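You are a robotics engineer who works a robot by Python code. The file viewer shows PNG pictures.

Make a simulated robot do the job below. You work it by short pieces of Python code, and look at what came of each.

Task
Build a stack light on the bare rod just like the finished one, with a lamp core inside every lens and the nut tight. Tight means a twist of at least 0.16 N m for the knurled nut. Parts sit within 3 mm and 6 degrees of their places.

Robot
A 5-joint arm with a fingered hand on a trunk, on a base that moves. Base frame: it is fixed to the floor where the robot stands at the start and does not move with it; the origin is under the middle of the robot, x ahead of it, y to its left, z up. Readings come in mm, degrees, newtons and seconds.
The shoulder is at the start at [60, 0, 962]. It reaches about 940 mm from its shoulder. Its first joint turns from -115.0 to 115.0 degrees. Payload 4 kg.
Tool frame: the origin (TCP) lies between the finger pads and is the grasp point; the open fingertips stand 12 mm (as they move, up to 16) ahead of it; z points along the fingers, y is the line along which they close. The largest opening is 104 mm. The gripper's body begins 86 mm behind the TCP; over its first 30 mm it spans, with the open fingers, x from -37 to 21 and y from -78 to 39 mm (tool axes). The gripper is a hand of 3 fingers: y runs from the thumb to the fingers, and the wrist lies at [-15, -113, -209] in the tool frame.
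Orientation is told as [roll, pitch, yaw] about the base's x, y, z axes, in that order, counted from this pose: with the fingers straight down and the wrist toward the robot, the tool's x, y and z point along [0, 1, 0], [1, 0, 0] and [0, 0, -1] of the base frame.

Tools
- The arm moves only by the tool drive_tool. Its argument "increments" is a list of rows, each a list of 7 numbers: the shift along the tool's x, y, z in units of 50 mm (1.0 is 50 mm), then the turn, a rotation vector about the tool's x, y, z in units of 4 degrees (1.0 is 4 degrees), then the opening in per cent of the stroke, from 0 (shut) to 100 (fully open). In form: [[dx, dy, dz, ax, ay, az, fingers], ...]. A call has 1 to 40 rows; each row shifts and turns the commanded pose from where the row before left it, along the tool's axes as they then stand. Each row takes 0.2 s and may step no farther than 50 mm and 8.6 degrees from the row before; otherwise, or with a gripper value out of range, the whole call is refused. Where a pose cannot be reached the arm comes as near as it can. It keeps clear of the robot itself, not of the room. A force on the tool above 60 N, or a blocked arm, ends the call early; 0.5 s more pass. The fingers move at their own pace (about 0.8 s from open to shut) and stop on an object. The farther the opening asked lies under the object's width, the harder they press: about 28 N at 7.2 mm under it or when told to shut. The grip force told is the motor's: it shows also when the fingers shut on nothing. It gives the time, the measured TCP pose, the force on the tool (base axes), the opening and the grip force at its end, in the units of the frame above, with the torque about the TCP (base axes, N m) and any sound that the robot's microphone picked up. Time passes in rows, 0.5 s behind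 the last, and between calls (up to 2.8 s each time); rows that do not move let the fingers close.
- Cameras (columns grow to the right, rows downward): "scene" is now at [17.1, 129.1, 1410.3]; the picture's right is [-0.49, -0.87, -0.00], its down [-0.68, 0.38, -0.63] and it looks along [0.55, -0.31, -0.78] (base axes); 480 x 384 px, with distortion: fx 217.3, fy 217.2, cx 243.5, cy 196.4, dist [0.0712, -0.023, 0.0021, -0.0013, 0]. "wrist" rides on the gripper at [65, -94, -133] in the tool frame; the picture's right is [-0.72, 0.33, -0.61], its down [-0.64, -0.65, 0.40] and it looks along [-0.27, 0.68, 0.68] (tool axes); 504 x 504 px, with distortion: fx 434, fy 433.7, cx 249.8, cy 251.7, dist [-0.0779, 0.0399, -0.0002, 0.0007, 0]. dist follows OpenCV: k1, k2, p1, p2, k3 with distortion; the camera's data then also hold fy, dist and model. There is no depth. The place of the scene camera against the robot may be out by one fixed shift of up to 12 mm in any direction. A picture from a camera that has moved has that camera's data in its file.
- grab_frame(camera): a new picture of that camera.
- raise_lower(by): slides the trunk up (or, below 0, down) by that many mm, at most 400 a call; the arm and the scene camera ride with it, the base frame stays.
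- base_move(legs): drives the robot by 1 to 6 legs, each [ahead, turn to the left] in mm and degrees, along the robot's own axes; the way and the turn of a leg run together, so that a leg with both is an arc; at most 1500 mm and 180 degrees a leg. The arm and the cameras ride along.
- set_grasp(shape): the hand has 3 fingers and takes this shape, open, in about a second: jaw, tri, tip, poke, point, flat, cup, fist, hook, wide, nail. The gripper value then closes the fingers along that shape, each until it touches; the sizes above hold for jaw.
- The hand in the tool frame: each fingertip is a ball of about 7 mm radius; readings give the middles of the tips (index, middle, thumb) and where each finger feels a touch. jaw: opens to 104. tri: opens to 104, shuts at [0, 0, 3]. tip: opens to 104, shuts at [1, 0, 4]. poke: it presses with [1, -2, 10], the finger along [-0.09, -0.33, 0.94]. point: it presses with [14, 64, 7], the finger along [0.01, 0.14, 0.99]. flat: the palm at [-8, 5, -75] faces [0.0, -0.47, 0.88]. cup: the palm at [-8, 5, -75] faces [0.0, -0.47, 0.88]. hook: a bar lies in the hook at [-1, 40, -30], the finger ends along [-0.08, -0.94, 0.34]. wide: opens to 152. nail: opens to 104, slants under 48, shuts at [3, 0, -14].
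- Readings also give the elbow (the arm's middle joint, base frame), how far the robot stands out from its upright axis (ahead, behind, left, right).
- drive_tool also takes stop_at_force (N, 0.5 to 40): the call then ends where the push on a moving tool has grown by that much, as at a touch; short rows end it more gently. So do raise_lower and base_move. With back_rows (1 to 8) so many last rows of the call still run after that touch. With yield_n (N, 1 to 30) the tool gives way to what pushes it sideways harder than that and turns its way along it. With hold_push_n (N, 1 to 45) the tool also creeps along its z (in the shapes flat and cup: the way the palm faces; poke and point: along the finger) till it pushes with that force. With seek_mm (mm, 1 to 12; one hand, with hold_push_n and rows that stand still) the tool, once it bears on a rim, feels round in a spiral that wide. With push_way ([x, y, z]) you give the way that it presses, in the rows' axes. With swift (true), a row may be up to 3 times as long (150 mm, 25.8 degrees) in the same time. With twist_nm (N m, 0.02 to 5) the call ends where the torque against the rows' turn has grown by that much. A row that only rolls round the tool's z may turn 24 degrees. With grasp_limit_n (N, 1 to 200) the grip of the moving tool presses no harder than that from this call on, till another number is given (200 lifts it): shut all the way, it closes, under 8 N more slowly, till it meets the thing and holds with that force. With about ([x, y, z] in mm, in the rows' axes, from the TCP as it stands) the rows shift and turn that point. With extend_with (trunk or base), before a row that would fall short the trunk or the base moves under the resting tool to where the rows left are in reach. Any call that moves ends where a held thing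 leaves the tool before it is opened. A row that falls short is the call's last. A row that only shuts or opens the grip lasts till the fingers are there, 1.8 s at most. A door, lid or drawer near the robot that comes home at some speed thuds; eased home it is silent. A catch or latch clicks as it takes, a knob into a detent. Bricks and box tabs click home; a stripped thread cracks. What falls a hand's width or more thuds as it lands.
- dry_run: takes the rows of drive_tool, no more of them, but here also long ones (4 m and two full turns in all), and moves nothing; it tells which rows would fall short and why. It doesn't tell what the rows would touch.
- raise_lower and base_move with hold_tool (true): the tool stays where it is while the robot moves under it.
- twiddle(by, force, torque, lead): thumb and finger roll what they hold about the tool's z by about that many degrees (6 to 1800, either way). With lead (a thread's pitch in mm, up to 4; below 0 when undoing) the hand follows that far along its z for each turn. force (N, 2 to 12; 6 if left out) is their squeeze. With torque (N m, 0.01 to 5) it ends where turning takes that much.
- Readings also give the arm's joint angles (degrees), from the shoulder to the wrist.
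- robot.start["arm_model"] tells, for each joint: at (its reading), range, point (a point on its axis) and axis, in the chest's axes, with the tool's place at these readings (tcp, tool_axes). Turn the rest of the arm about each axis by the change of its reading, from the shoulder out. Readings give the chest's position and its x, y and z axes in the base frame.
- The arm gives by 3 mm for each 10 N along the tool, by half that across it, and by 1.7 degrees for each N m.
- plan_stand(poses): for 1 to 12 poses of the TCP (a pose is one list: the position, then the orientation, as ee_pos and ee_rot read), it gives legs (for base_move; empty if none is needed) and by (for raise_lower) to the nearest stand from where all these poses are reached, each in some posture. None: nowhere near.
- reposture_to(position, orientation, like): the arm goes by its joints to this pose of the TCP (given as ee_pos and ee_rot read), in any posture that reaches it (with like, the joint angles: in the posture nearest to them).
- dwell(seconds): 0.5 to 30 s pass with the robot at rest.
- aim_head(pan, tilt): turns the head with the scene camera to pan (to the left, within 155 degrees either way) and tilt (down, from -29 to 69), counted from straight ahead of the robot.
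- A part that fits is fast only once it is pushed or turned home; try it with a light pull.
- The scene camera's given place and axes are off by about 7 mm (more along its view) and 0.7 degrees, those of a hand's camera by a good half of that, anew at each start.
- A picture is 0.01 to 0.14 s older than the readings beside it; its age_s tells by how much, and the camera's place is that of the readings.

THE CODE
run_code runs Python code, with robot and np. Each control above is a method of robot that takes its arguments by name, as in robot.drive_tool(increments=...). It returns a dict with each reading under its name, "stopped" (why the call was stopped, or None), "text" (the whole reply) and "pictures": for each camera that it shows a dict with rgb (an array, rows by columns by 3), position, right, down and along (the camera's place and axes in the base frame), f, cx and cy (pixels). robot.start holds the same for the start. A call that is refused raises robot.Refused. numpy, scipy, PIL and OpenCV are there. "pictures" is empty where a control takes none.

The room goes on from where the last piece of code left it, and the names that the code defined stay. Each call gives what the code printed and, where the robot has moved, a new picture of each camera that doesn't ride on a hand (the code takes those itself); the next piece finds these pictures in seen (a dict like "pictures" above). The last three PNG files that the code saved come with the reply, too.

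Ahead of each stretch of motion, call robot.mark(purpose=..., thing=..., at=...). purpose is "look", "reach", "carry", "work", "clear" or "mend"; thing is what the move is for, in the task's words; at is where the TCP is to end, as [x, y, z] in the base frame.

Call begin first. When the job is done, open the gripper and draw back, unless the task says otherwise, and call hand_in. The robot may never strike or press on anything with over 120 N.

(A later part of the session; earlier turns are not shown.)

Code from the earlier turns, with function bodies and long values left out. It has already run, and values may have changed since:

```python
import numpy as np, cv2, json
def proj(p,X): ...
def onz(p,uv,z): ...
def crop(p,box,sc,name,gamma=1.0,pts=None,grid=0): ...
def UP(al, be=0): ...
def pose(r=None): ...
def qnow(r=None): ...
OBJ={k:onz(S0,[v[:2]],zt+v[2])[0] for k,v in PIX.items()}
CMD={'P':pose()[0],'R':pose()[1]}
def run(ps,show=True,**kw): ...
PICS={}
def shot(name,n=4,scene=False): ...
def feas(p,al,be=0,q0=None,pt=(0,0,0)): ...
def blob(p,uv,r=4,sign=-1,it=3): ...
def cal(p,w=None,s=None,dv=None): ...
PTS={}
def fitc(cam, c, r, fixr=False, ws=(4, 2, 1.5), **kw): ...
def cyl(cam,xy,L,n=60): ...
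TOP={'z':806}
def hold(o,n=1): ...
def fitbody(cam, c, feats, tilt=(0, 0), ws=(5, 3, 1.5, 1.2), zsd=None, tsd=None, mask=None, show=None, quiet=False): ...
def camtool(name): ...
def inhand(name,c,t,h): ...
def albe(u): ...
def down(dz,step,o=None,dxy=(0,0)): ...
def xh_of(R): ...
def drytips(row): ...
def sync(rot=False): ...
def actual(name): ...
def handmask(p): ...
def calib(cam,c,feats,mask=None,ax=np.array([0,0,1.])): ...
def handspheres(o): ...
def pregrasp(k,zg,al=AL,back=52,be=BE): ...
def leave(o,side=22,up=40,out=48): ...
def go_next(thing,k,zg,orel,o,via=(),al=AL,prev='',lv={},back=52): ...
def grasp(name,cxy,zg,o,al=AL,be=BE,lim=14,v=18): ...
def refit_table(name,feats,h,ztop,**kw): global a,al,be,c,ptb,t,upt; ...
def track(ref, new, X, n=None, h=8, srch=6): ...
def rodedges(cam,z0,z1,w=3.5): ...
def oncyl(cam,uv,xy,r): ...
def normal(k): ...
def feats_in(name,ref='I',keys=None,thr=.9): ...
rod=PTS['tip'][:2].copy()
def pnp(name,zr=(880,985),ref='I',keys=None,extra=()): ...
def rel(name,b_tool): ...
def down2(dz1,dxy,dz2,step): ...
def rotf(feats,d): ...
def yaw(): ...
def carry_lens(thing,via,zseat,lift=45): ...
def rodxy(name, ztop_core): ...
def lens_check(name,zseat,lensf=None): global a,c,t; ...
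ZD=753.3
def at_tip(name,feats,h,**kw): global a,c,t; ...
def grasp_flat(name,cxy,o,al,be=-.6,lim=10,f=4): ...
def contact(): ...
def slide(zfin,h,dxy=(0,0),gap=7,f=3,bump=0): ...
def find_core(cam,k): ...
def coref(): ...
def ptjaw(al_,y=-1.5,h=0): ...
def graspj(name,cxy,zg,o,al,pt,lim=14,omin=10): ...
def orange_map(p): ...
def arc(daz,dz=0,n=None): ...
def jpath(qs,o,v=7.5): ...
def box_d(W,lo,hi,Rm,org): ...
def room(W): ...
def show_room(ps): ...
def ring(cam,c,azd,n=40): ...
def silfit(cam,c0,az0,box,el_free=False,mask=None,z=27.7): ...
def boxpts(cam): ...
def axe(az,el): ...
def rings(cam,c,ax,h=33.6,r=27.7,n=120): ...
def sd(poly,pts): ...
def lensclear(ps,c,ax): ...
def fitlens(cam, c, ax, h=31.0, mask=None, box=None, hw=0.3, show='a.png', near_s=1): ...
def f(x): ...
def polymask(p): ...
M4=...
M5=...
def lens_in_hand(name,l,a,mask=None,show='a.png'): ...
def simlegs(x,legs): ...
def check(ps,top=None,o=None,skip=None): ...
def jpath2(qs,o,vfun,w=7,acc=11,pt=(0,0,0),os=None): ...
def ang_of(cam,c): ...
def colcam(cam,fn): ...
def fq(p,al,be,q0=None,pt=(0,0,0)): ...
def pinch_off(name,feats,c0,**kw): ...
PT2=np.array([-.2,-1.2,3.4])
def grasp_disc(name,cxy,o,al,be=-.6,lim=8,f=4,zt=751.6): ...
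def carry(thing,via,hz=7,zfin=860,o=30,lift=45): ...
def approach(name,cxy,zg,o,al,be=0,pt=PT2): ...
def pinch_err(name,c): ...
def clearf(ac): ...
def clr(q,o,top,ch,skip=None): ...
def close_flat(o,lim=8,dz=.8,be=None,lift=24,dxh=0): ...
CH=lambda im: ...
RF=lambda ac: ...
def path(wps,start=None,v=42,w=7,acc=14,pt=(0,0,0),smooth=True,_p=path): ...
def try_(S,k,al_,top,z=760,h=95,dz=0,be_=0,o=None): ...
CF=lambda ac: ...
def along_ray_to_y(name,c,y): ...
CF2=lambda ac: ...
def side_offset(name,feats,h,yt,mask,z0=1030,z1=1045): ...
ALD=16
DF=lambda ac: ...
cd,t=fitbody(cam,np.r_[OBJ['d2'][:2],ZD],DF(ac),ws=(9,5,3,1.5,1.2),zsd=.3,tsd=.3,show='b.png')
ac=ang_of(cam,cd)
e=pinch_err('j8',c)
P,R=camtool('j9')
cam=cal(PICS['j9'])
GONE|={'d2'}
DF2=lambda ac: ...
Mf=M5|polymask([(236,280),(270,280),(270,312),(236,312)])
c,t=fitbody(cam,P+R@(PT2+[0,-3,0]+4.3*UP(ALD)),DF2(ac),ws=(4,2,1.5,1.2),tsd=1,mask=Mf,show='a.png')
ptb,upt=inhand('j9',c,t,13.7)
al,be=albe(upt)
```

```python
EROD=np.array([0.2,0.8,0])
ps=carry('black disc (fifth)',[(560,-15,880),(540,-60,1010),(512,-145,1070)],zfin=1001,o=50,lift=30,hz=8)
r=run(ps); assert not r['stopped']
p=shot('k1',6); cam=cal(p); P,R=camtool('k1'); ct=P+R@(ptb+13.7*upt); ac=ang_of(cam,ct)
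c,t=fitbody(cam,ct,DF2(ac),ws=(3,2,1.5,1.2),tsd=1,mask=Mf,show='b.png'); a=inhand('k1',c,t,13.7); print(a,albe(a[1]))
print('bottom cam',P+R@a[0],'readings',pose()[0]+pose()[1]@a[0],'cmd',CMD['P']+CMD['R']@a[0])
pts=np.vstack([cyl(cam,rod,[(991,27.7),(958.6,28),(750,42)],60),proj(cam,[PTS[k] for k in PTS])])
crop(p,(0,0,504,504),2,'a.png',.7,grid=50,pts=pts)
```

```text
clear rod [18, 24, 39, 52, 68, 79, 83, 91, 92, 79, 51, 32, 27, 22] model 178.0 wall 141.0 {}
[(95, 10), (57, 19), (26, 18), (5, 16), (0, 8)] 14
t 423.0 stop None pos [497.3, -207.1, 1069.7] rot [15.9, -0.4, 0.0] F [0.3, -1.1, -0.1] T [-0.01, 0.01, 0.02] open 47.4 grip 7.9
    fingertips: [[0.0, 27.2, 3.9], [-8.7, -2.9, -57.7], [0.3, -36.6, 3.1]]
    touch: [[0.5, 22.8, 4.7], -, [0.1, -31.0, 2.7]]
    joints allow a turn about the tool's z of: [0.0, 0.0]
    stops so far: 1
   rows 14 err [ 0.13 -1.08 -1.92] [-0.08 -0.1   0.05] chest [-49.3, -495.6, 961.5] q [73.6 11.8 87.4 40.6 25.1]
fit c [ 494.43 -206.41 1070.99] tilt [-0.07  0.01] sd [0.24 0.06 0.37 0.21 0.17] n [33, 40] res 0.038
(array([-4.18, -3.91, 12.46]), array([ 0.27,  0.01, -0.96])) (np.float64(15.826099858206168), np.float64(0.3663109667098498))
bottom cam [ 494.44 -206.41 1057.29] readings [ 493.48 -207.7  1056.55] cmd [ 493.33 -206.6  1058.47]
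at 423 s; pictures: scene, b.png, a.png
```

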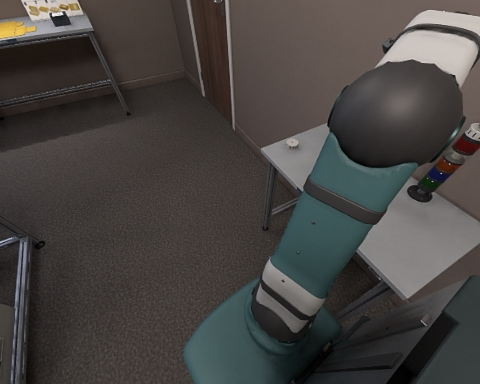

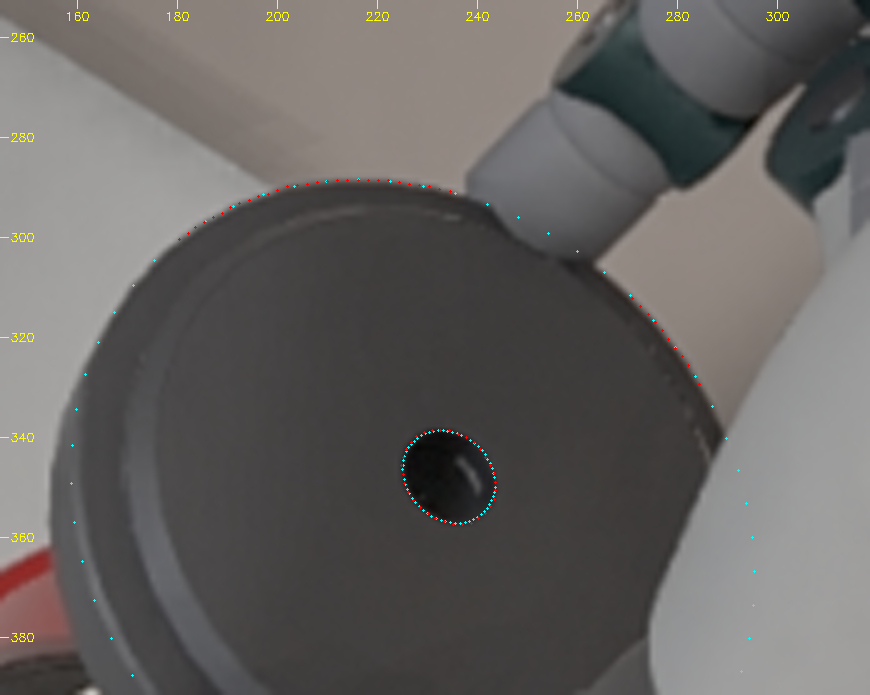

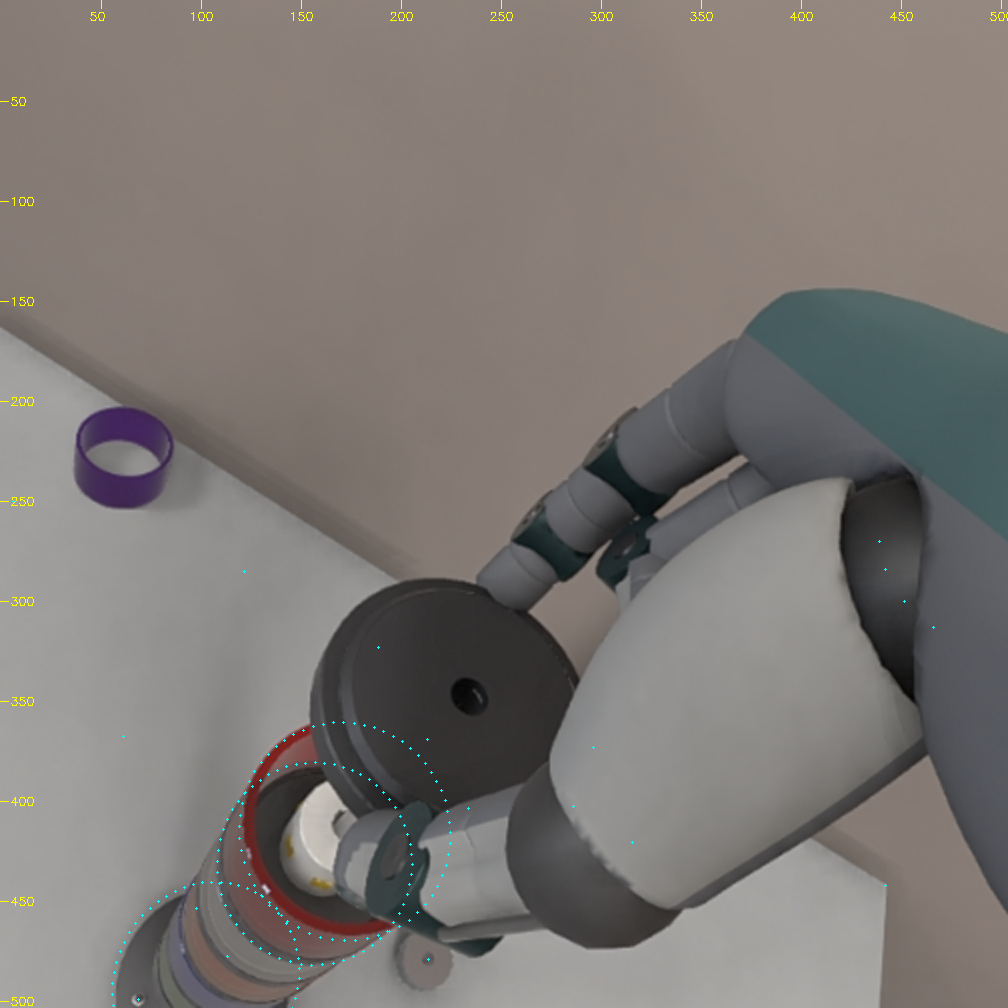

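```python
Mk=polymask([(152,340),(154,372),(168,402),(164,440),(180,455),(205,468),(260,480),(260,340)])
camr=colcam(cam,lambda im:(im[...,0]-im[...,1])/(im.sum(2)+30)*400)
for cm_,pol in((camr,-1),(colcam(cam,lambda im:im[...,1]*2),1)):
  for zsd in(None,.3):
    cl_,tl=fitbody(cm_,np.r_[rod+[1,-.5],990.3+(P-actual('k1'))[2]],[('c',0,27.7,0,360,pol),('c',0,24.9,0,360,-pol)],ws=(2.5,1.5,1.2),tsd=.1,zsd=zsd,show='b.png',mask=Mk)
print(onz(cam,[[213,479]],756))
```

```text
fit c [ 495.27 -206.18  989.24] tilt [0.01 0.  ] sd [0.11 0.03 0.38 0.1  0.1 ] n [41, 32] res 0.123
fit c [ 495.04 -206.17  990.18] tilt [0.03 0.05] sd [0.08 0.04 0.26 0.1  0.1 ] n [41, 32] res 0.12
fit c [ 494.53 -205.93  991.85] tilt [ 0. -0.] sd [0.12 0.03 0.43 0.1  0.1 ] n [41, 26] res 0.097
fit c [ 494.76 -205.92  991.04] tilt [-0.01 -0.03] sd [0.08 0.03 0.25 0.1  0.1 ] n [41, 26] res 0.1
[[ 544.54 -298.08  756.  ]]
at 423 s; pictures: b.png
```

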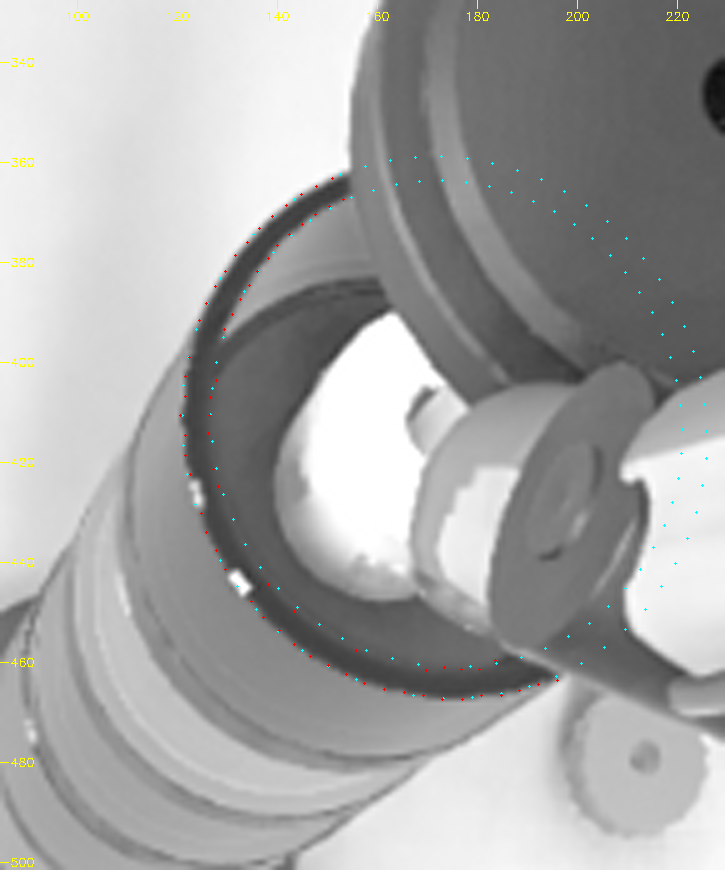

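```python
ptb,upt=a
r=run(down2(4,np.array([.4,.4]),23,3.5),stop_at_force=3)
if r['stopped']: sync()
p=shot('k2',3); P,R=camtool('k2'); cam=cal(p)
c,t=fitbody(cam,P+R@(ptb+13.7*upt),DF2(ac)[1:],tsd=.5,zsd=.3,mask=Mf,show='b.png'); a=inhand('k2',c,t,13.7); print(a,albe(a[1]))
crop(p,(120,270,320,470),4,'a.png',.6,grid=20)
```

```text
t 425.3 stop None pos [498.8, -204.6, 1043.5] rot [15.9, -0.4, 0.1] F [0.2, 0.1, -0.6] T [-0.02, -0.03, 0.03] open 47.8 grip 7.9
    fingertips: [[1.0, 27.3, 4.1], [-8.7, -2.9, -57.7], [0.3, -36.6, 3.1]]
    touch: [[1.1, 22.8, 4.2], -, [-1.2, -32.5, 2.9]]
    joints allow a turn about the tool's z of: [0.0, 0.0]
    stops so far: 1
   rows 9 err [ 1.23  1.02 -1.12] [-0.08 -0.1   0.14] chest [-49.0, -495.5, 961.5] q [73.5 12.3 90.9 36.7 25.1]
fit c [ 493.54 -205.36 1044.7 ] tilt [-0.08 -0.24] sd [0.32 0.1  0.29 0.47 0.3 ] n [40] res 0.034
(array([-3.96, -3.73, 12.58]), array([ 0.27,  0.  , -0.96])) (np.float64(15.572303129414724), np.float64(0.2677283473551392))
at 425 s; pictures: scene, b.png, a.png
```

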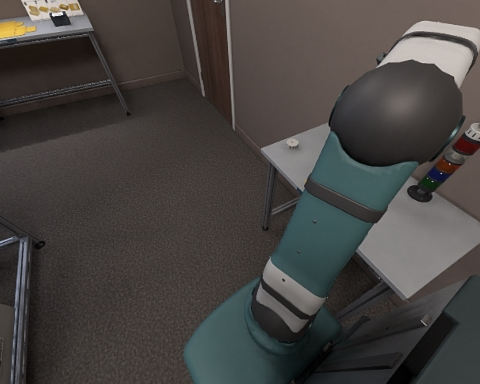

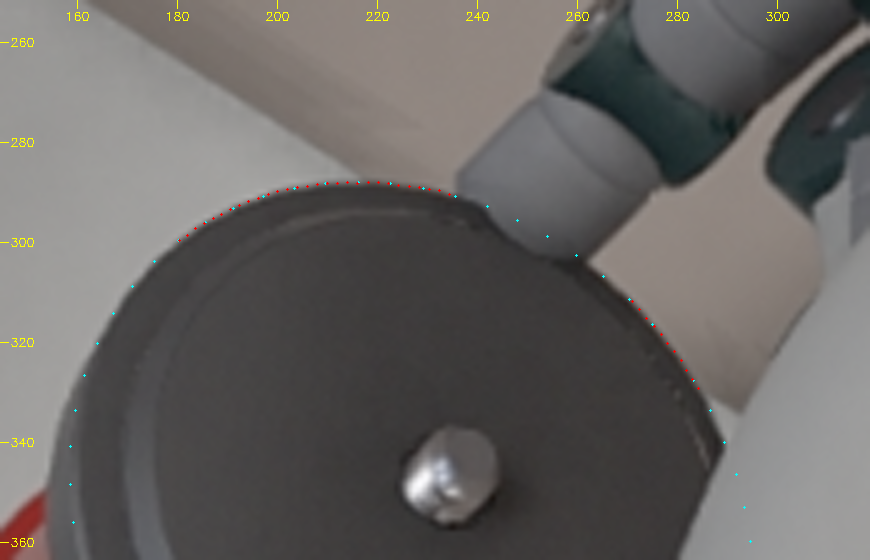

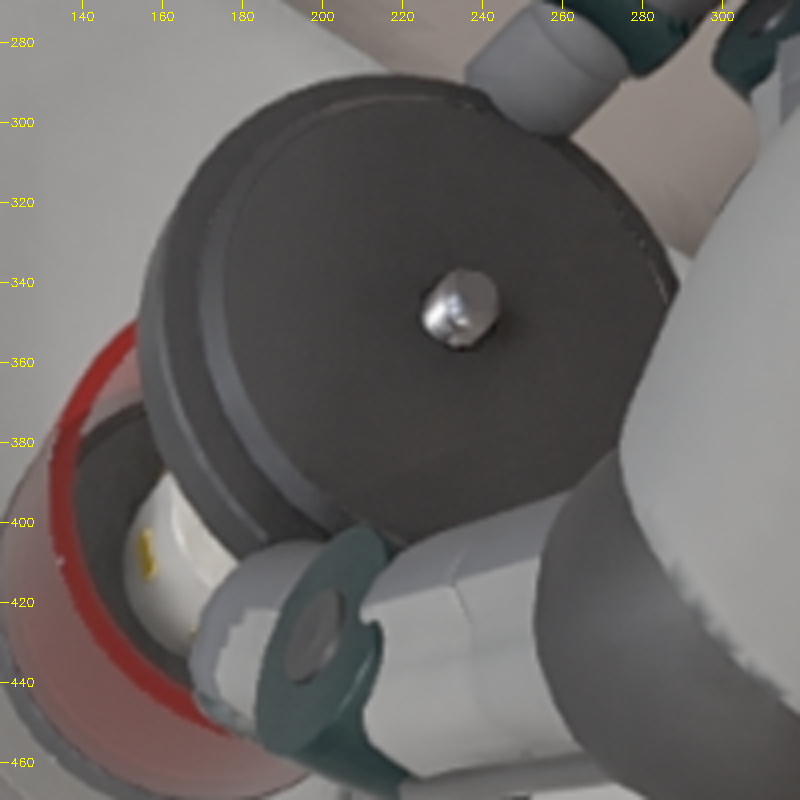

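```python
r=slide(1000.3,7,dxy=(0,0))
p=shot('k3',3); P,R=camtool('k3'); cam=cal(p)
c,t=fitbody(cam,P+R@(ptb+13.7*upt),DF2(ac)[1:],tsd=.5,zsd=.3,mask=Mf)
crop(p,(100,250,340,490),4,'a.png',.6,grid=20)
TOP['z']=1002
for a_ in(0,8,14):
    print(a_,clr(feas((*OBJ['cap'][:2],754),a_,0,np.array([50,50,70,10,15.]),PT2)[2],76,1002,None,'cap'))
```

```text
t 426.3 stop None pos [498.7, -206.0, 1006.2] rot [16.0, -0.5, 0.2] F [-0.2, -0.9, 0.4] T [-0.01, -0.04, -0.01] open 47.8 grip 8.4
    fingertips: [[-0.5, 26.9, 3.8], [-8.7, -2.9, -57.7], [0.3, -36.6, 3.1]]
    touch: [[1.5, 22.6, 4.0], -, [-0.2, -30.9, 2.6]]
    joints allow a turn about the tool's z of: [0.0, 0.0]
    stops so far: 1
   rows 3 err [ 1.13 -0.38 -1.1 ] [ 0.02 -0.2   0.24] chest [-49.1, -495.5, 961.5] q [73.6 13.5 95.6 30.8 25.1]
t 428.0 stop stopped in row 6: the force on the tool changed by as much as was asked; the commanded pose now lies on the row's line, as far along as the tool got pos [498.1, -205.7, 999.5] rot [15.8, -0.3, 0.2] F [-0.2, -0.2, 3.6] T [0.01, 0.05, 0.01] open 48.7 grip 8.2
    fingertips: [[-0.5, 26.9, 3.8], [-8.7, -2.9, -57.7], [0.5, -36.5, 2.4]]
    touch: [[-0.4, 23.1, 3.4], -, [-0.1, -30.0, 2.5]]
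    joints allow a turn about the tool's z of: [0.0, 0.0]
    stops so far: 1
    stopped in row 6: the force on the tool changed by as much as was asked; the commanded pose now lies on the row's line, as far along as the tool got
   rows 7 err [ 0.53 -0.08  6.2 ] [-0.18 -0.    0.24] chest [-49.2, -495.6, 961.5] q [73.6 13.7 96.3 29.9 25.1]
seated at 999.5 expected 1000.3
fit c [ 493.39 -205.41 1000.87] tilt [-0.08  0.28] sd [0.32 0.1  0.29 0.48 0.31] n [39] res 0.037
0 (147, 399, 175, 3)
8 (142, 393, 168, 3)
14 (138, 390, 159, 3)
at 428 s; pictures: scene, a.png
```

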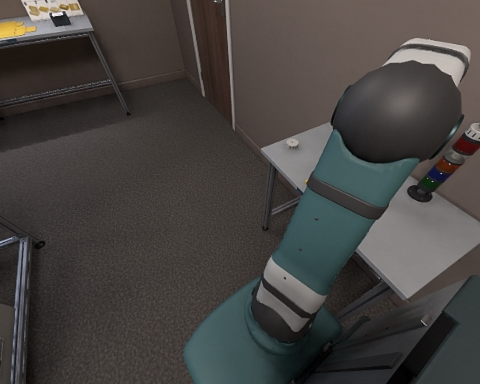

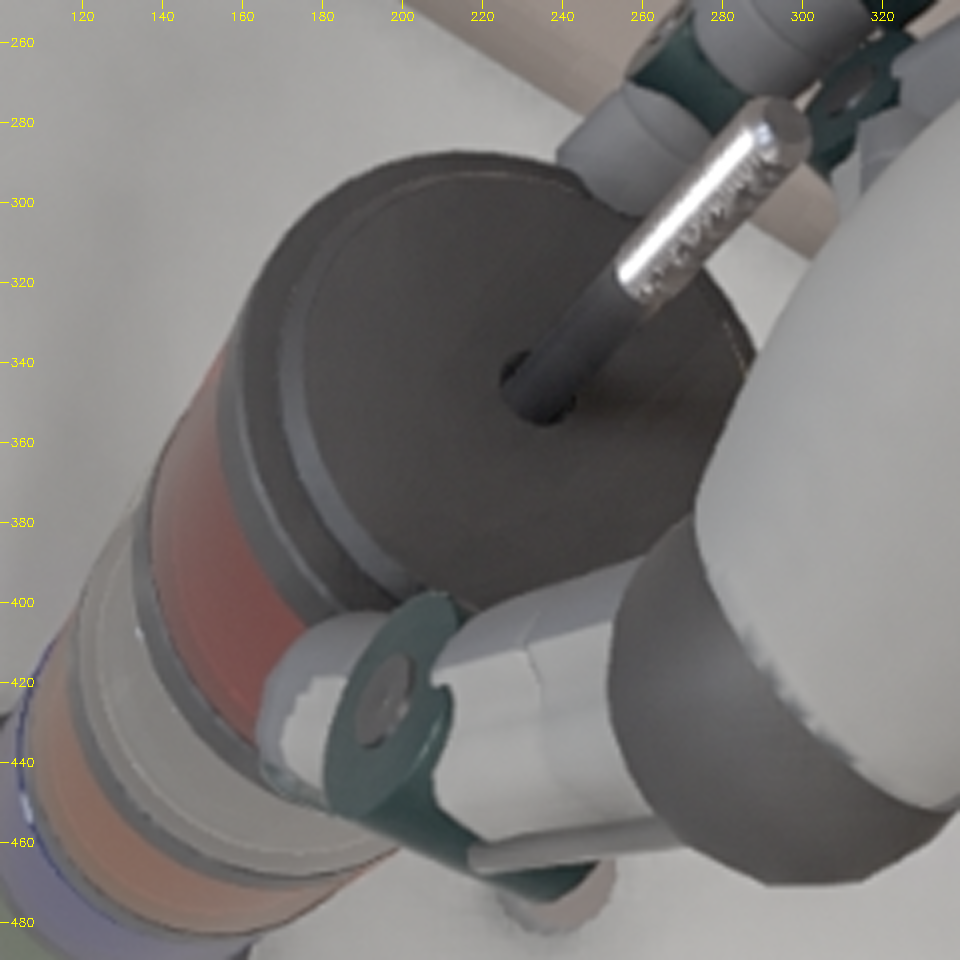

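```python
OBJ['cap'][:2]=[471.5,113.6]
Pg,Rg,qg=feas((*OBJ['cap'][:2],753),16,0,np.array([50,50,70,10,15.]),PT2); pg=Pg-50*Rg[:,2]
s0=CMD['P'].copy(); z0=CMD['R'][:,2]; q=qnow(); qs=[]
for p_,a_ in[(s0-z0*35,16),(s0-z0*55+[0,3,20],16),((492,-150,1082),16),((478,0,980),16),(pg+[0,-6,40],16),(pg,16)]:
    q=feas(p_,a_,0,q)[2]; qs.append(q)
CMD['o']=74
ps=jpath2(qs,74,lambda p:42 if p[2]>860 else 28,os=[74,74,76,80,80,80]); CMD['o']=0
check(ps,skip='cap'); print(len(ps))
robot.mark(purpose='clear',thing='black disc (fifth)',at=[float(v) for v in s0-z0*55+[0,3,20]])
r=run(hold(74,1)); assert not r['stopped']
robot.mark(purpose='reach',thing='white cap',at=[float(v) for v in Pg])
r=run(ps); assert not r['stopped']
p=shot('k4',4,scene=True); cam=cal(p)
crop(p,(0,0,504,504),2,'a.png',.9,grid=50,pts=cyl(cam,OBJ['cap'][:2],[(762.4,28.3),(741,28.3)],40))
print(camtool('k4')[0]-CMD['P'],actual('k4')-CMD['P'])
```

```text
clear rod [5, 19, 32, 40, 58, 72, 92, 102, 111, 120, 129, 141, 144, 139, 134, 132, 131] model 160.0 wall 204.0 {}
17
t 429.3 stop None pos [497.7, -206.4, 999.8] rot [15.7, -0.4, 0.1] F [0.5, -0.4, -0.2] T [-0.03, -0.02, -0.03] open 79.1 grip 0.1
    mean force: [0.14, 0.1, 0.54]
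    fingertips: [[-1.5, 45.8, 3.9], [-9.2, -4.5, -48.2], [0.0, -47.6, 3.3]]
    joints allow a turn about the tool's z of: [0.0, 0.0]
    stops so far: 1
   rows 1 err [-0.01 -0.79 -0.14] [-0.28 -0.1   0.14] chest [-49.1, -495.6, 961.5] q [73.6 13.7 96.4 29.8 25. ]
t 433.1 stop None pos [478.3, 100.2, 804.2] rot [16.1, 0.0, 22.9] F [-0.1, 0.1, -0.7] T [0.0, 0.02, 0.01] open 82.8 grip 0.0
    fingertips: [[0.4, 47.8, 4.3], [-9.1, -4.5, -46.6], [-0.1, -48.3, 3.3]]
    joints allow a turn about the tool's z of: [0.0, 0.0]
    stops so far: 1
   rows 17 err [-0.2  -0.61 -0.19] [ 0.09  0.04 -0.09] chest [-49.1, -495.5, 961.5] q [50.3 52.7 65.9 21.5 25.7]
[-1.37  0.78 -0.54] [-0.78  0.08 -0.36]
at 433 s; pictures: scene, a.png
```

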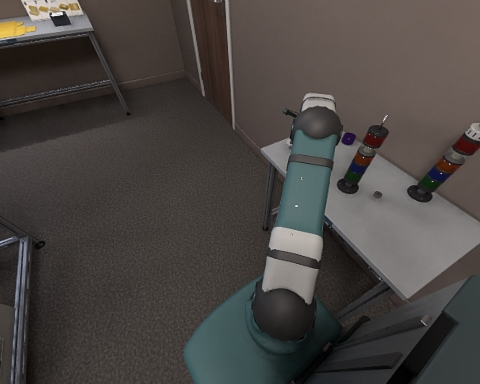

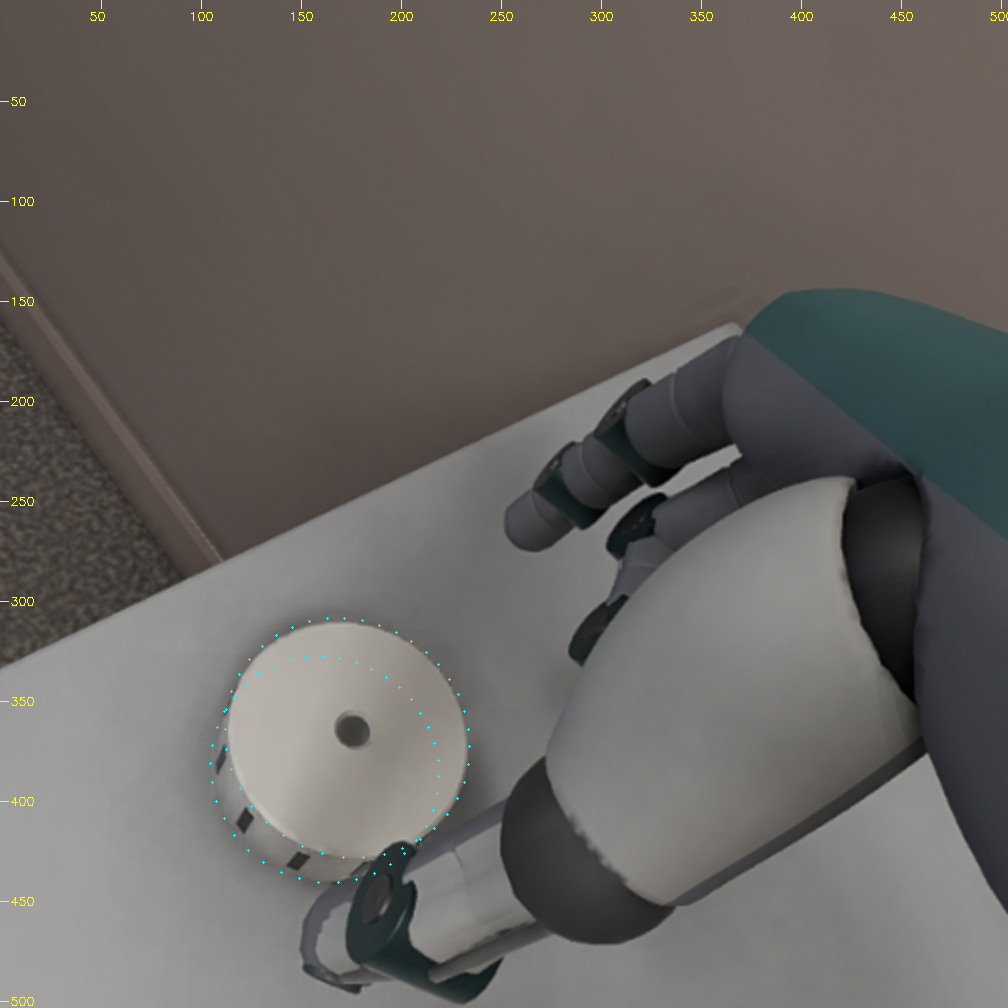

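```python
ac=ang_of(cam,OBJ['cap'])
Mt=polymask([(150,445),(165,432),(190,416),(206,415),(250,392),(504,385),(504,504),(150,504)])
c1_,t1=fitbody(cam,np.r_[471.3,113.6,760],[('c',0,27.9,ac+100,ac+260,-1),('c',0,27.9,ac-70,ac+70,-1)],ws=(4,2.5,1.5,1.2),tsd=.1,mask=Mt,show='b.png')
h_=fitc(cam,onz(cam,[blob(cam,(176,365),10.5)],762.4)[0],3.8,pol=1,ws=(2.5,1.5)); print(h_)
o_=cam['position']; d_=h_[0]-o_; 
for z in(761,762,763,764,765): print(z,o_+d_*(z-o_[2])/d_[2])
crop(p,(95,295,245,450),6,'a.png',1,grid=20)
crop(PICS['f9'],(100,180,220,295),7,'c.png',1,grid=20)
```

```text
fit c [472.14 113.62 760.3 ] tilt [-0.04 -0.14] sd [0.06 0.03 0.13 0.09 0.08] n [90, 63] res 0.058
(array([471.06, 113.58, 762.4 ]), np.float64(4.00098429227317), np.float64(0.125047175927387), 58)
761 [471.73 113.77 761.  ]
762 [471.25 113.63 762.  ]
763 [470.78 113.5  763.  ]
764 [470.3  113.36 764.  ]
765 [469.83 113.23 765.  ]
at 433 s; pictures: b.png, a.png, c.png
```

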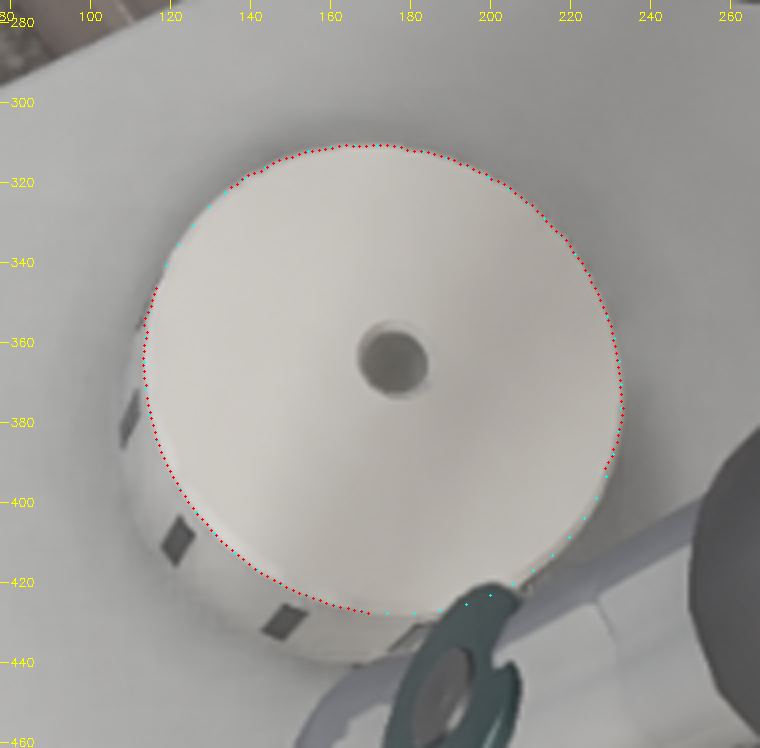

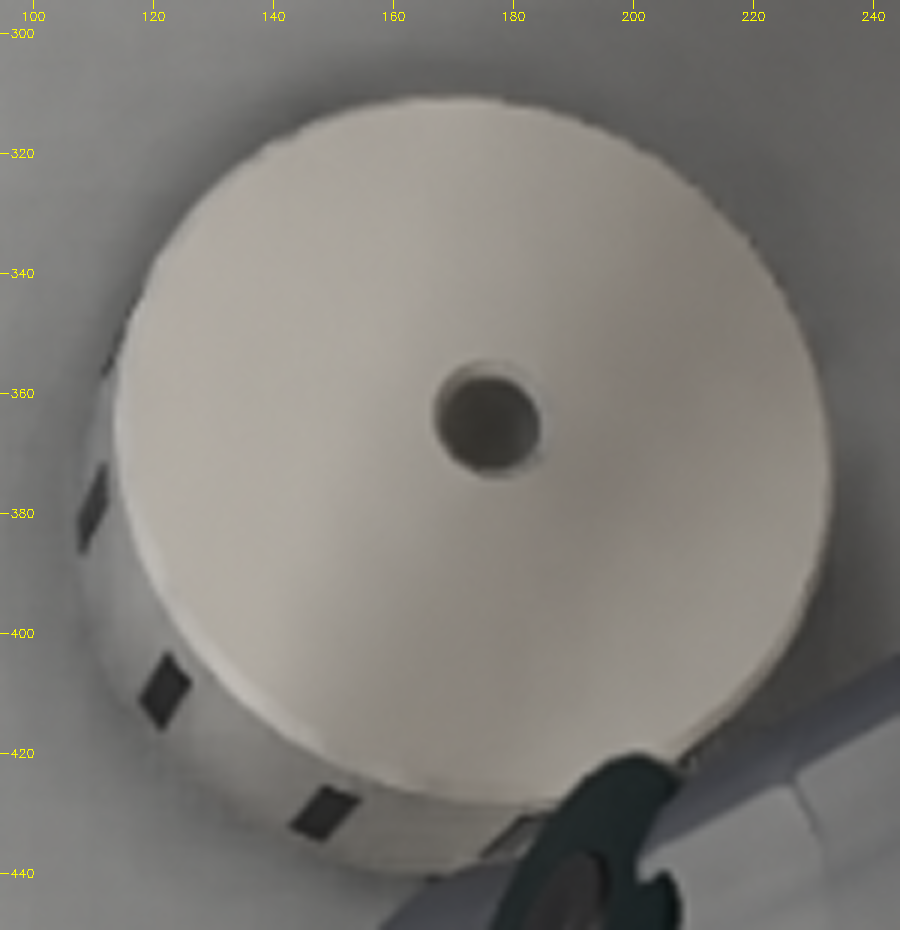

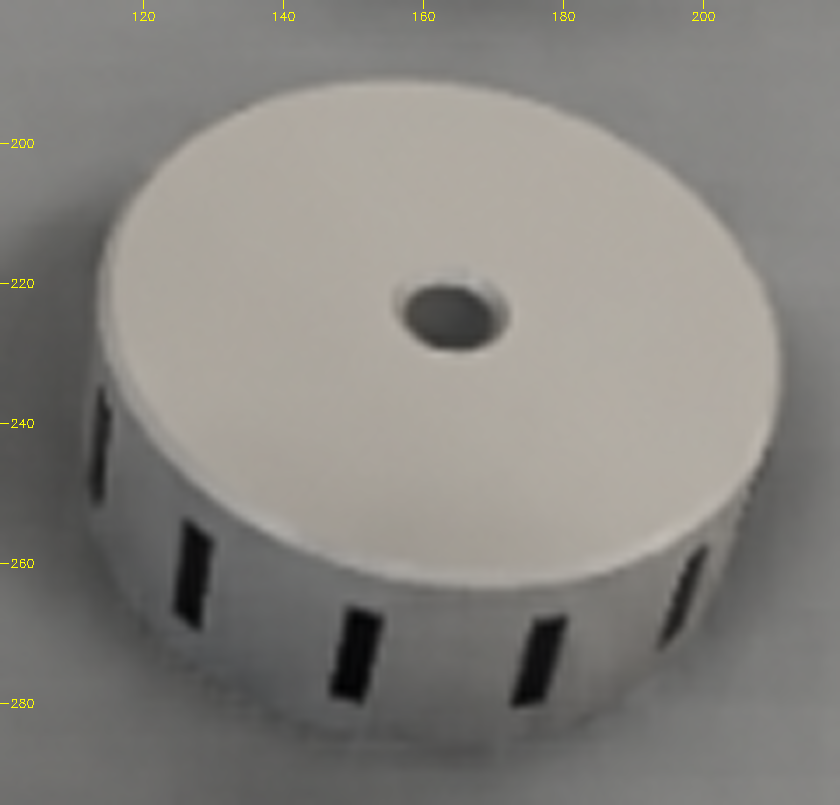

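```python
ccap=c1_.copy()
approach('k4',ccap,753,72,16)
KF=lambda ac:[('c',0,27.9,ac+100,ac+260,-1),('c',0,27.9,ac-70,ac+70,-1),('c',.3,3.95,0,360,1)]
p=shot('k5',3); cam=cal(p); P,R=camtool('k5'); ac=ang_of(cam,ccap)
c,t=fitbody(cam,np.r_[ccap[:2],760.4+(P-actual('k5'))[2]],KF(ac),ws=(5,3,1.5,1.2),zsd=.4,tsd=.2,show='b.png',mask=M4)
e=pinch_err('k5',c); print('tips below top',c[2]-(P+R@PT2)[2])
if abs(e)<1.8:
    r=run(hold(0),grasp_limit_n=8); assert not r['stopped'] and 45<r['opening']<62
    zpick=pose()[0][2]
    r=run(down(-20,7)); assert not r['stopped'] and r['opening']>42
    p=shot('k6',3); cam=cal(p); P,R=camtool('k6')
    c,t=fitbody(cam,c+[0,0,20],KF(ac),ws=(5,3,1.5,1.2),tsd=1,show='a.png',mask=Mf); pinch_err('k6',c); print('tips below top',c[2]-(P+R@PT2)[2])
```

```text
fit c [472.96 113.68 760.98] tilt [-0.51 -0.15] sd [0.11 0.05 0.19 0.13 0.11] n [57, 60, 30] res 0.065
centre off the pinch line 0.81 y -0.8
tips below top 8.393451870287095
t 436.3 stop None pos [474.9, 112.8, 756.3] rot [16.1, 0.0, 23.9] F [-0.3, 0.0, 0.7] T [0.01, 0.03, -0.01] open 49.0 grip 8.3
    mean force: [-0.04, 0.25, -0.1]
    fingertips: [[0.7, 27.6, 3.5], [-8.8, -4.0, -53.0], [0.0, -36.6, 2.4]]
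    touch: [[1.1, 22.8, 4.1], -, [-1.3, -31.2, 2.7]]
    joints allow a turn about the tool's z of: [0.0, 0.0]
    stops so far: 1
   rows 1 err [-0.01  0.16 -0.2 ] [0.09 0.04 0.08] chest [-49.1, -495.5, 961.5] q [49.6 57.9 64.3 17.9 25.4]
t 437.4 stop None pos [475.5, 111.8, 776.4] rot [16.1, 0.0, 23.9] F [0.2, -0.5, -0.7] T [-0.02, 0.02, -0.03] open 47.8 grip 7.9
    fingertips: [[0.7, 27.6, 3.5], [-8.7, -3.5, -57.7], [0.0, -36.6, 2.4]]
    touch: [[0.5, 22.6, 3.1], -, [-1.1, -31.2, 2.4]]
    joints allow a turn about the tool's z of: [0.0, 0.0]
    stops so far: 1
   rows 3 err [ 0.59 -0.84 -0.1 ] [0.09 0.04 0.07] chest [-49.1, -495.5, 961.5] q [49.6 56.1 64.1 19.9 25.4]
fit c [471.13 112.71 780.36] tilt [0.21 0.08] sd [0.14 0.05 0.23 0.2  0.16] n [40, 49, 29] res 0.051
centre off the pinch line 1.18 y -3.0
tips below top 7.516216672202063
at 437 s; pictures: scene, b.png, a.png
```

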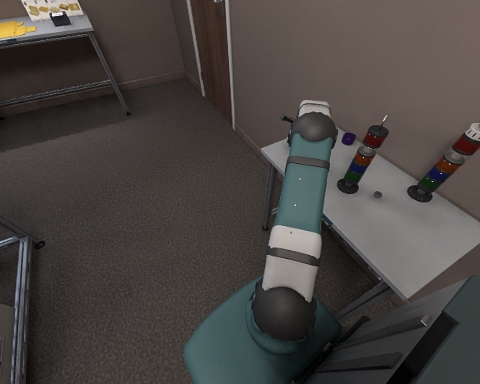

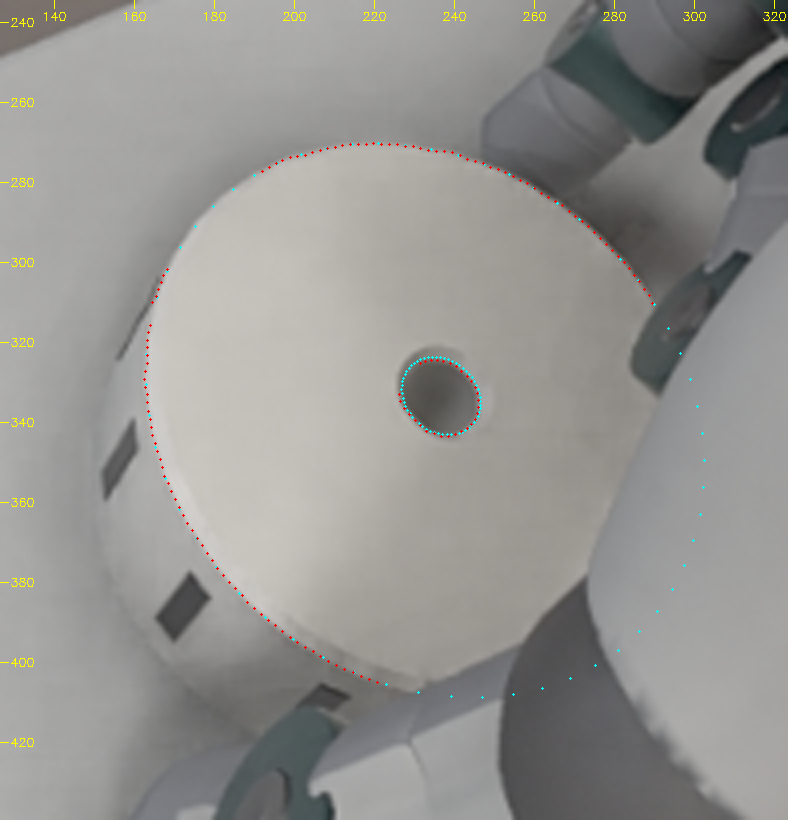

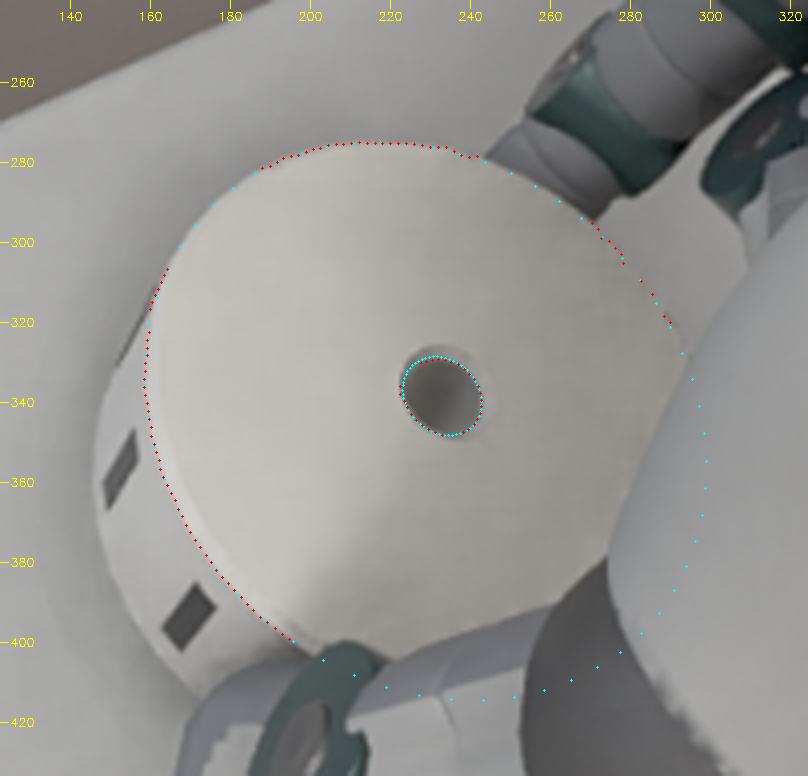

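```python
GONE|={'cap'}
ptb,upt=inhand('k6',c,t,21); al,be=albe(upt); print(ptb,al,be)
EROD=np.array([-.1,0.4,0])
ps=carry('white cap',[(474,85,870),(482,-20,1010),(490,-135,1070)],zfin=1016,o=50,lift=30,hz=7)
r=run(ps); assert not r['stopped']
p=shot('k7',6); cam=cal(p); P,R=camtool('k7'); ct=P+R@(ptb+21*upt); ac=ang_of(cam,ct)
c,t=fitbody(cam,ct,KF(ac),ws=(3,2,1.5,1.2),tsd=1,mask=Mf,show='b.png'); a=inhand('k7',c,t,21); print(a,albe(a[1]))
print('bottom cam',P+R@a[0],'readings',pose()[0]+pose()[1]@a[0],'cmd',CMD['P']+CMD['R']@a[0])
pts=np.vstack([cyl(cam,rod+[1,0],[(997.4,28),(989.5,28)],60)])
crop(p,(40,300,280,504),4,'a.png',.7,grid=20,pts=pts)
```

```text
[-2.75 -3.07 16.69] 15.852842478748045 0.20410625216905634
clear rod [136, 137, 139, 145, 149, 143, 138, 129, 123, 113, 93, 62, 40, 31, 24] model 178.0 wall 212.0 {}
[(102, 13), (62, 19), (28, 18), (6, 16), (0, 6)] 15
t 440.8 stop None pos [496.3, -208.2, 1072.9] rot [16.0, -0.2, -0.3] F [-0.3, 0.2, -0.5] T [0.01, -0.04, 0.0] open 47.9 grip 8.1
    fingertips: [[0.7, 27.6, 3.5], [-8.7, -3.5, -57.7], [0.0, -36.6, 2.4]]
    touch: [[0.9, 23.8, 4.2], -, [-0.9, -30.9, 3.3]]
    joints allow a turn about the tool's z of: [0.0, 0.0]
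    stops so far: 1
   rows 15 err [-0.18 -0.09 -1.44] [ 0.15  0.   -0.18] chest [-49.0, -495.5, 961.5] q [73.7 11.7 87.  41.3 25.4]
fit c [ 493.68 -204.79 1079.35] tilt [ 0.02 -0.15] sd [0.15 0.03 0.24 0.2  0.17] n [41, 49, 31] res 0.056
(array([-2.58, -3.04, 16.44]), array([ 0.27,  0.  , -0.96])) (np.float64(15.776722823594188), np.float64(0.20688329256194538))
bottom cam [ 493.68 -204.73 1058.35] readings [ 493.33 -206.13 1056.38] cmd [ 493.5  -206.09 1057.81]
at 441 s; pictures: scene, b.png, a.png
```

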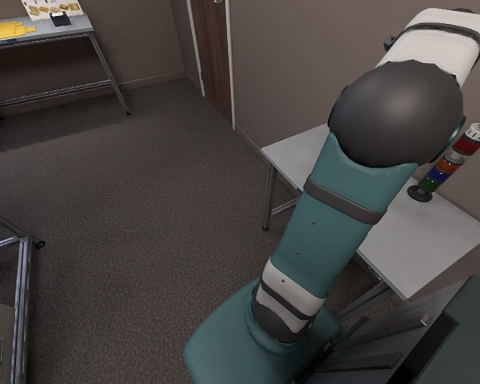

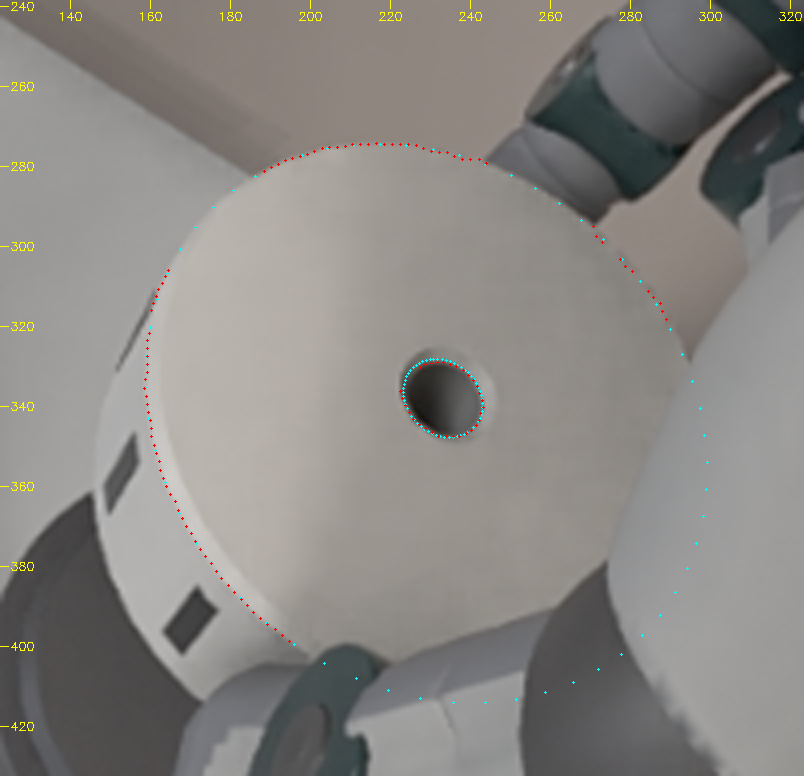

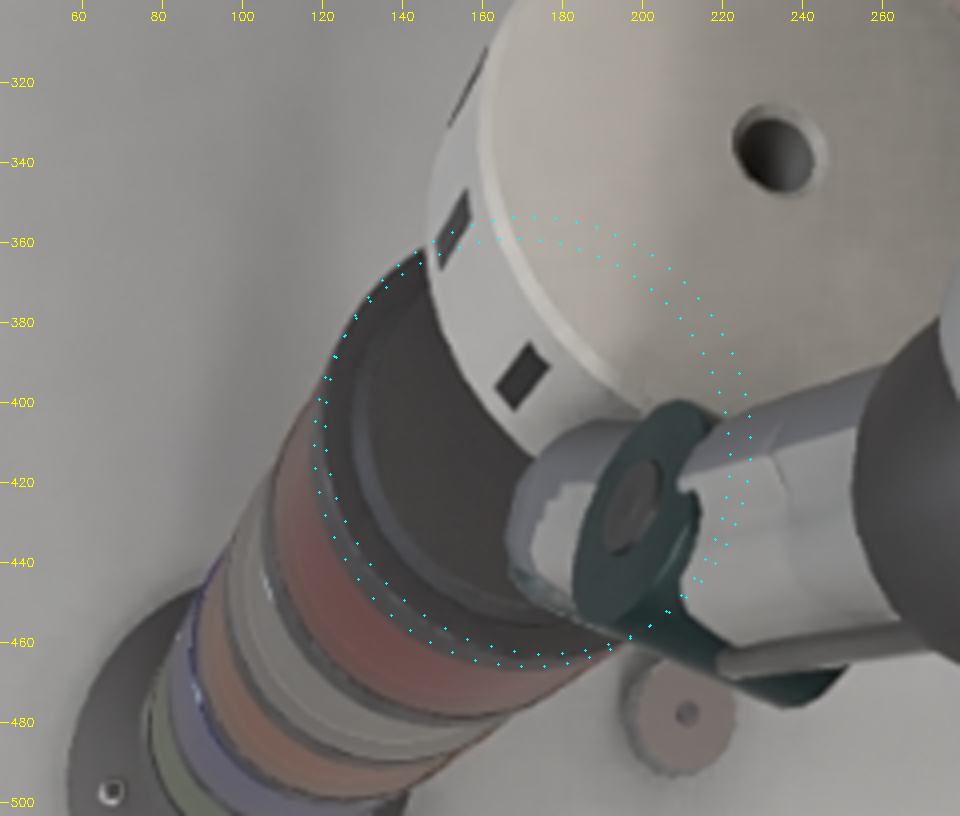

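```python
Mk=polymask([(143,340),(146,378),(168,410),(163,440),(180,457),(205,468),(260,480),(260,340)])
dzg=(P-actual('k7'))[2]
for zsd in(None,.3):
    cl_,tl=fitbody(cam,np.r_[rod+[1,0],997.4+dzg],[('c',0,28,ac+190,ac+265,1),('c',-8,28,ac-85,ac+60,1),('c',3.5,22.6,ac-90,ac+40,1)],ws=(2.5,1.5,1.2),tsd=.1,zsd=zsd,show='b.png',mask=Mk)
print(onz(cam,[[211.2,477.3]],756),dzg)
for nm in('k1','k7'):
    cm_=cal(PICS[nm]); print(nm,onz(cm_,[blob(cm_,tuple(proj(cm_,[544.6,-298.2,756])[0]),4)],756),cm_['position'])
```

```text
fit c [ 494.01 -205.36  996.21] tilt [-0.17  0.16] sd [0.12 0.03 0.4  0.09 0.09] n [5, 79, 54] res 0.103
fit c [ 493.54 -205.35  997.9 ] tilt [-0.19  0.21] sd [0.07 0.03 0.25 0.09 0.1 ] n [5, 81, 54] res 0.115
[[ 542.82 -297.35  756.  ]] 0.9871591534226809
k1 [[ 544.78 -298.76  756.  ]] [ 406.7  -180.98 1211.06]
k7 [[ 542.43 -297.72  756.  ]] [ 405.88 -181.7  1215.94]
at 441 s; pictures: b.png
```

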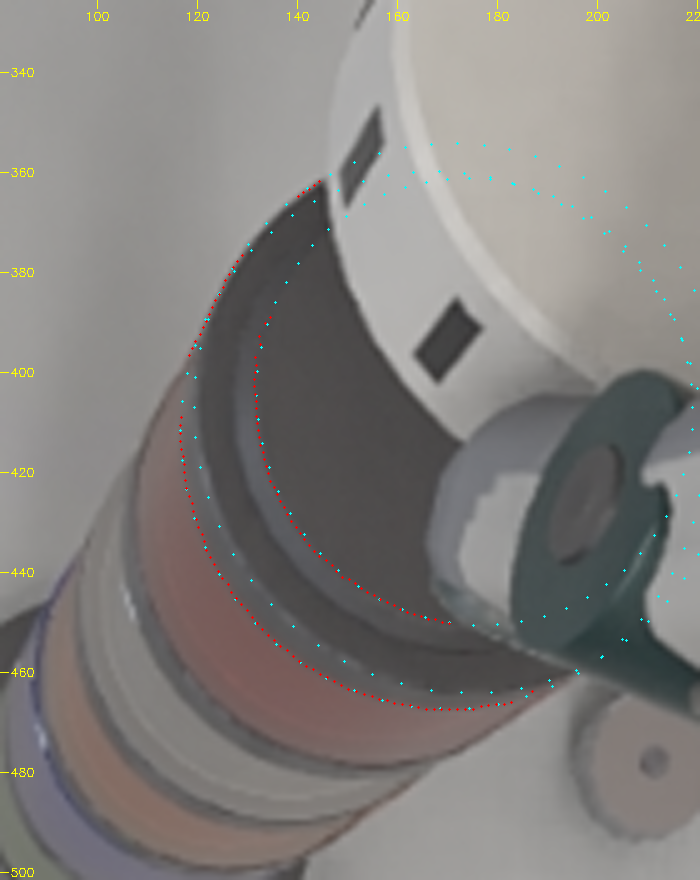

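```python
ptb,upt=a
ps=down2(4,np.array([0,-.5]),46,4.6); C0=(CMD['P'].copy(),CMD['R'].copy()); CMD['P'],CMD['R']=ps[-1][:2]; ps+=down(14,2); CMD['P'],CMD['R']=C0
r=run(ps,stop_at_force=3)
if r['stopped']: sync()
print('expected',zpick+1001-741.5)
p=shot('k8',3); P,R=camtool('k8'); cam=cal(p)
c,t=fitbody(cam,P+R@(ptb+21*upt),KF(ac)[:2],tsd=1,zsd=.4,mask=Mf)
crop(p,(100,250,340,490),4,'a.png',.7,grid=20)
```

```text
t 444.8 stop stopped in row 18: the force on the tool changed by as much as was asked; the commanded pose now lies on the row's line, as far along as the tool got pos [497.4, -209.5, 1018.3] rot [15.9, -0.2, -0.3] F [0.6, 1.1, 1.3] T [0.02, -0.03, -0.02] open 48.0 grip 8.0
    fingertips: [[0.7, 27.6, 3.5], [-8.7, -3.5, -57.7], [1.0, -37.2, 3.8]]
    touch: [[0.4, 23.3, 3.7], -, [-0.2, -31.2, 3.5]]
    joints allow a turn about the tool's z of: [0.0, 0.0]
    stops so far: 1
    stopped in row 18: the force on the tool changed by as much as was asked; the commanded pose now lies on the row's line, as far along as the tool got
   rows 19 err [ 0.92 -0.89  7.96] [ 0.05  0.   -0.14] chest [-49.2, -495.5, 961.5] q [73.9 12.8 94.6 32.6 25.3]
expected 1015.8
fit c [ 494.11 -206.62 1021.91] tilt [-0.28 -0.23] sd [0.22 0.03 0.35 0.22 0.23] n [41, 49] res 0.059
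at 445 s; pictures: scene, a.png
```

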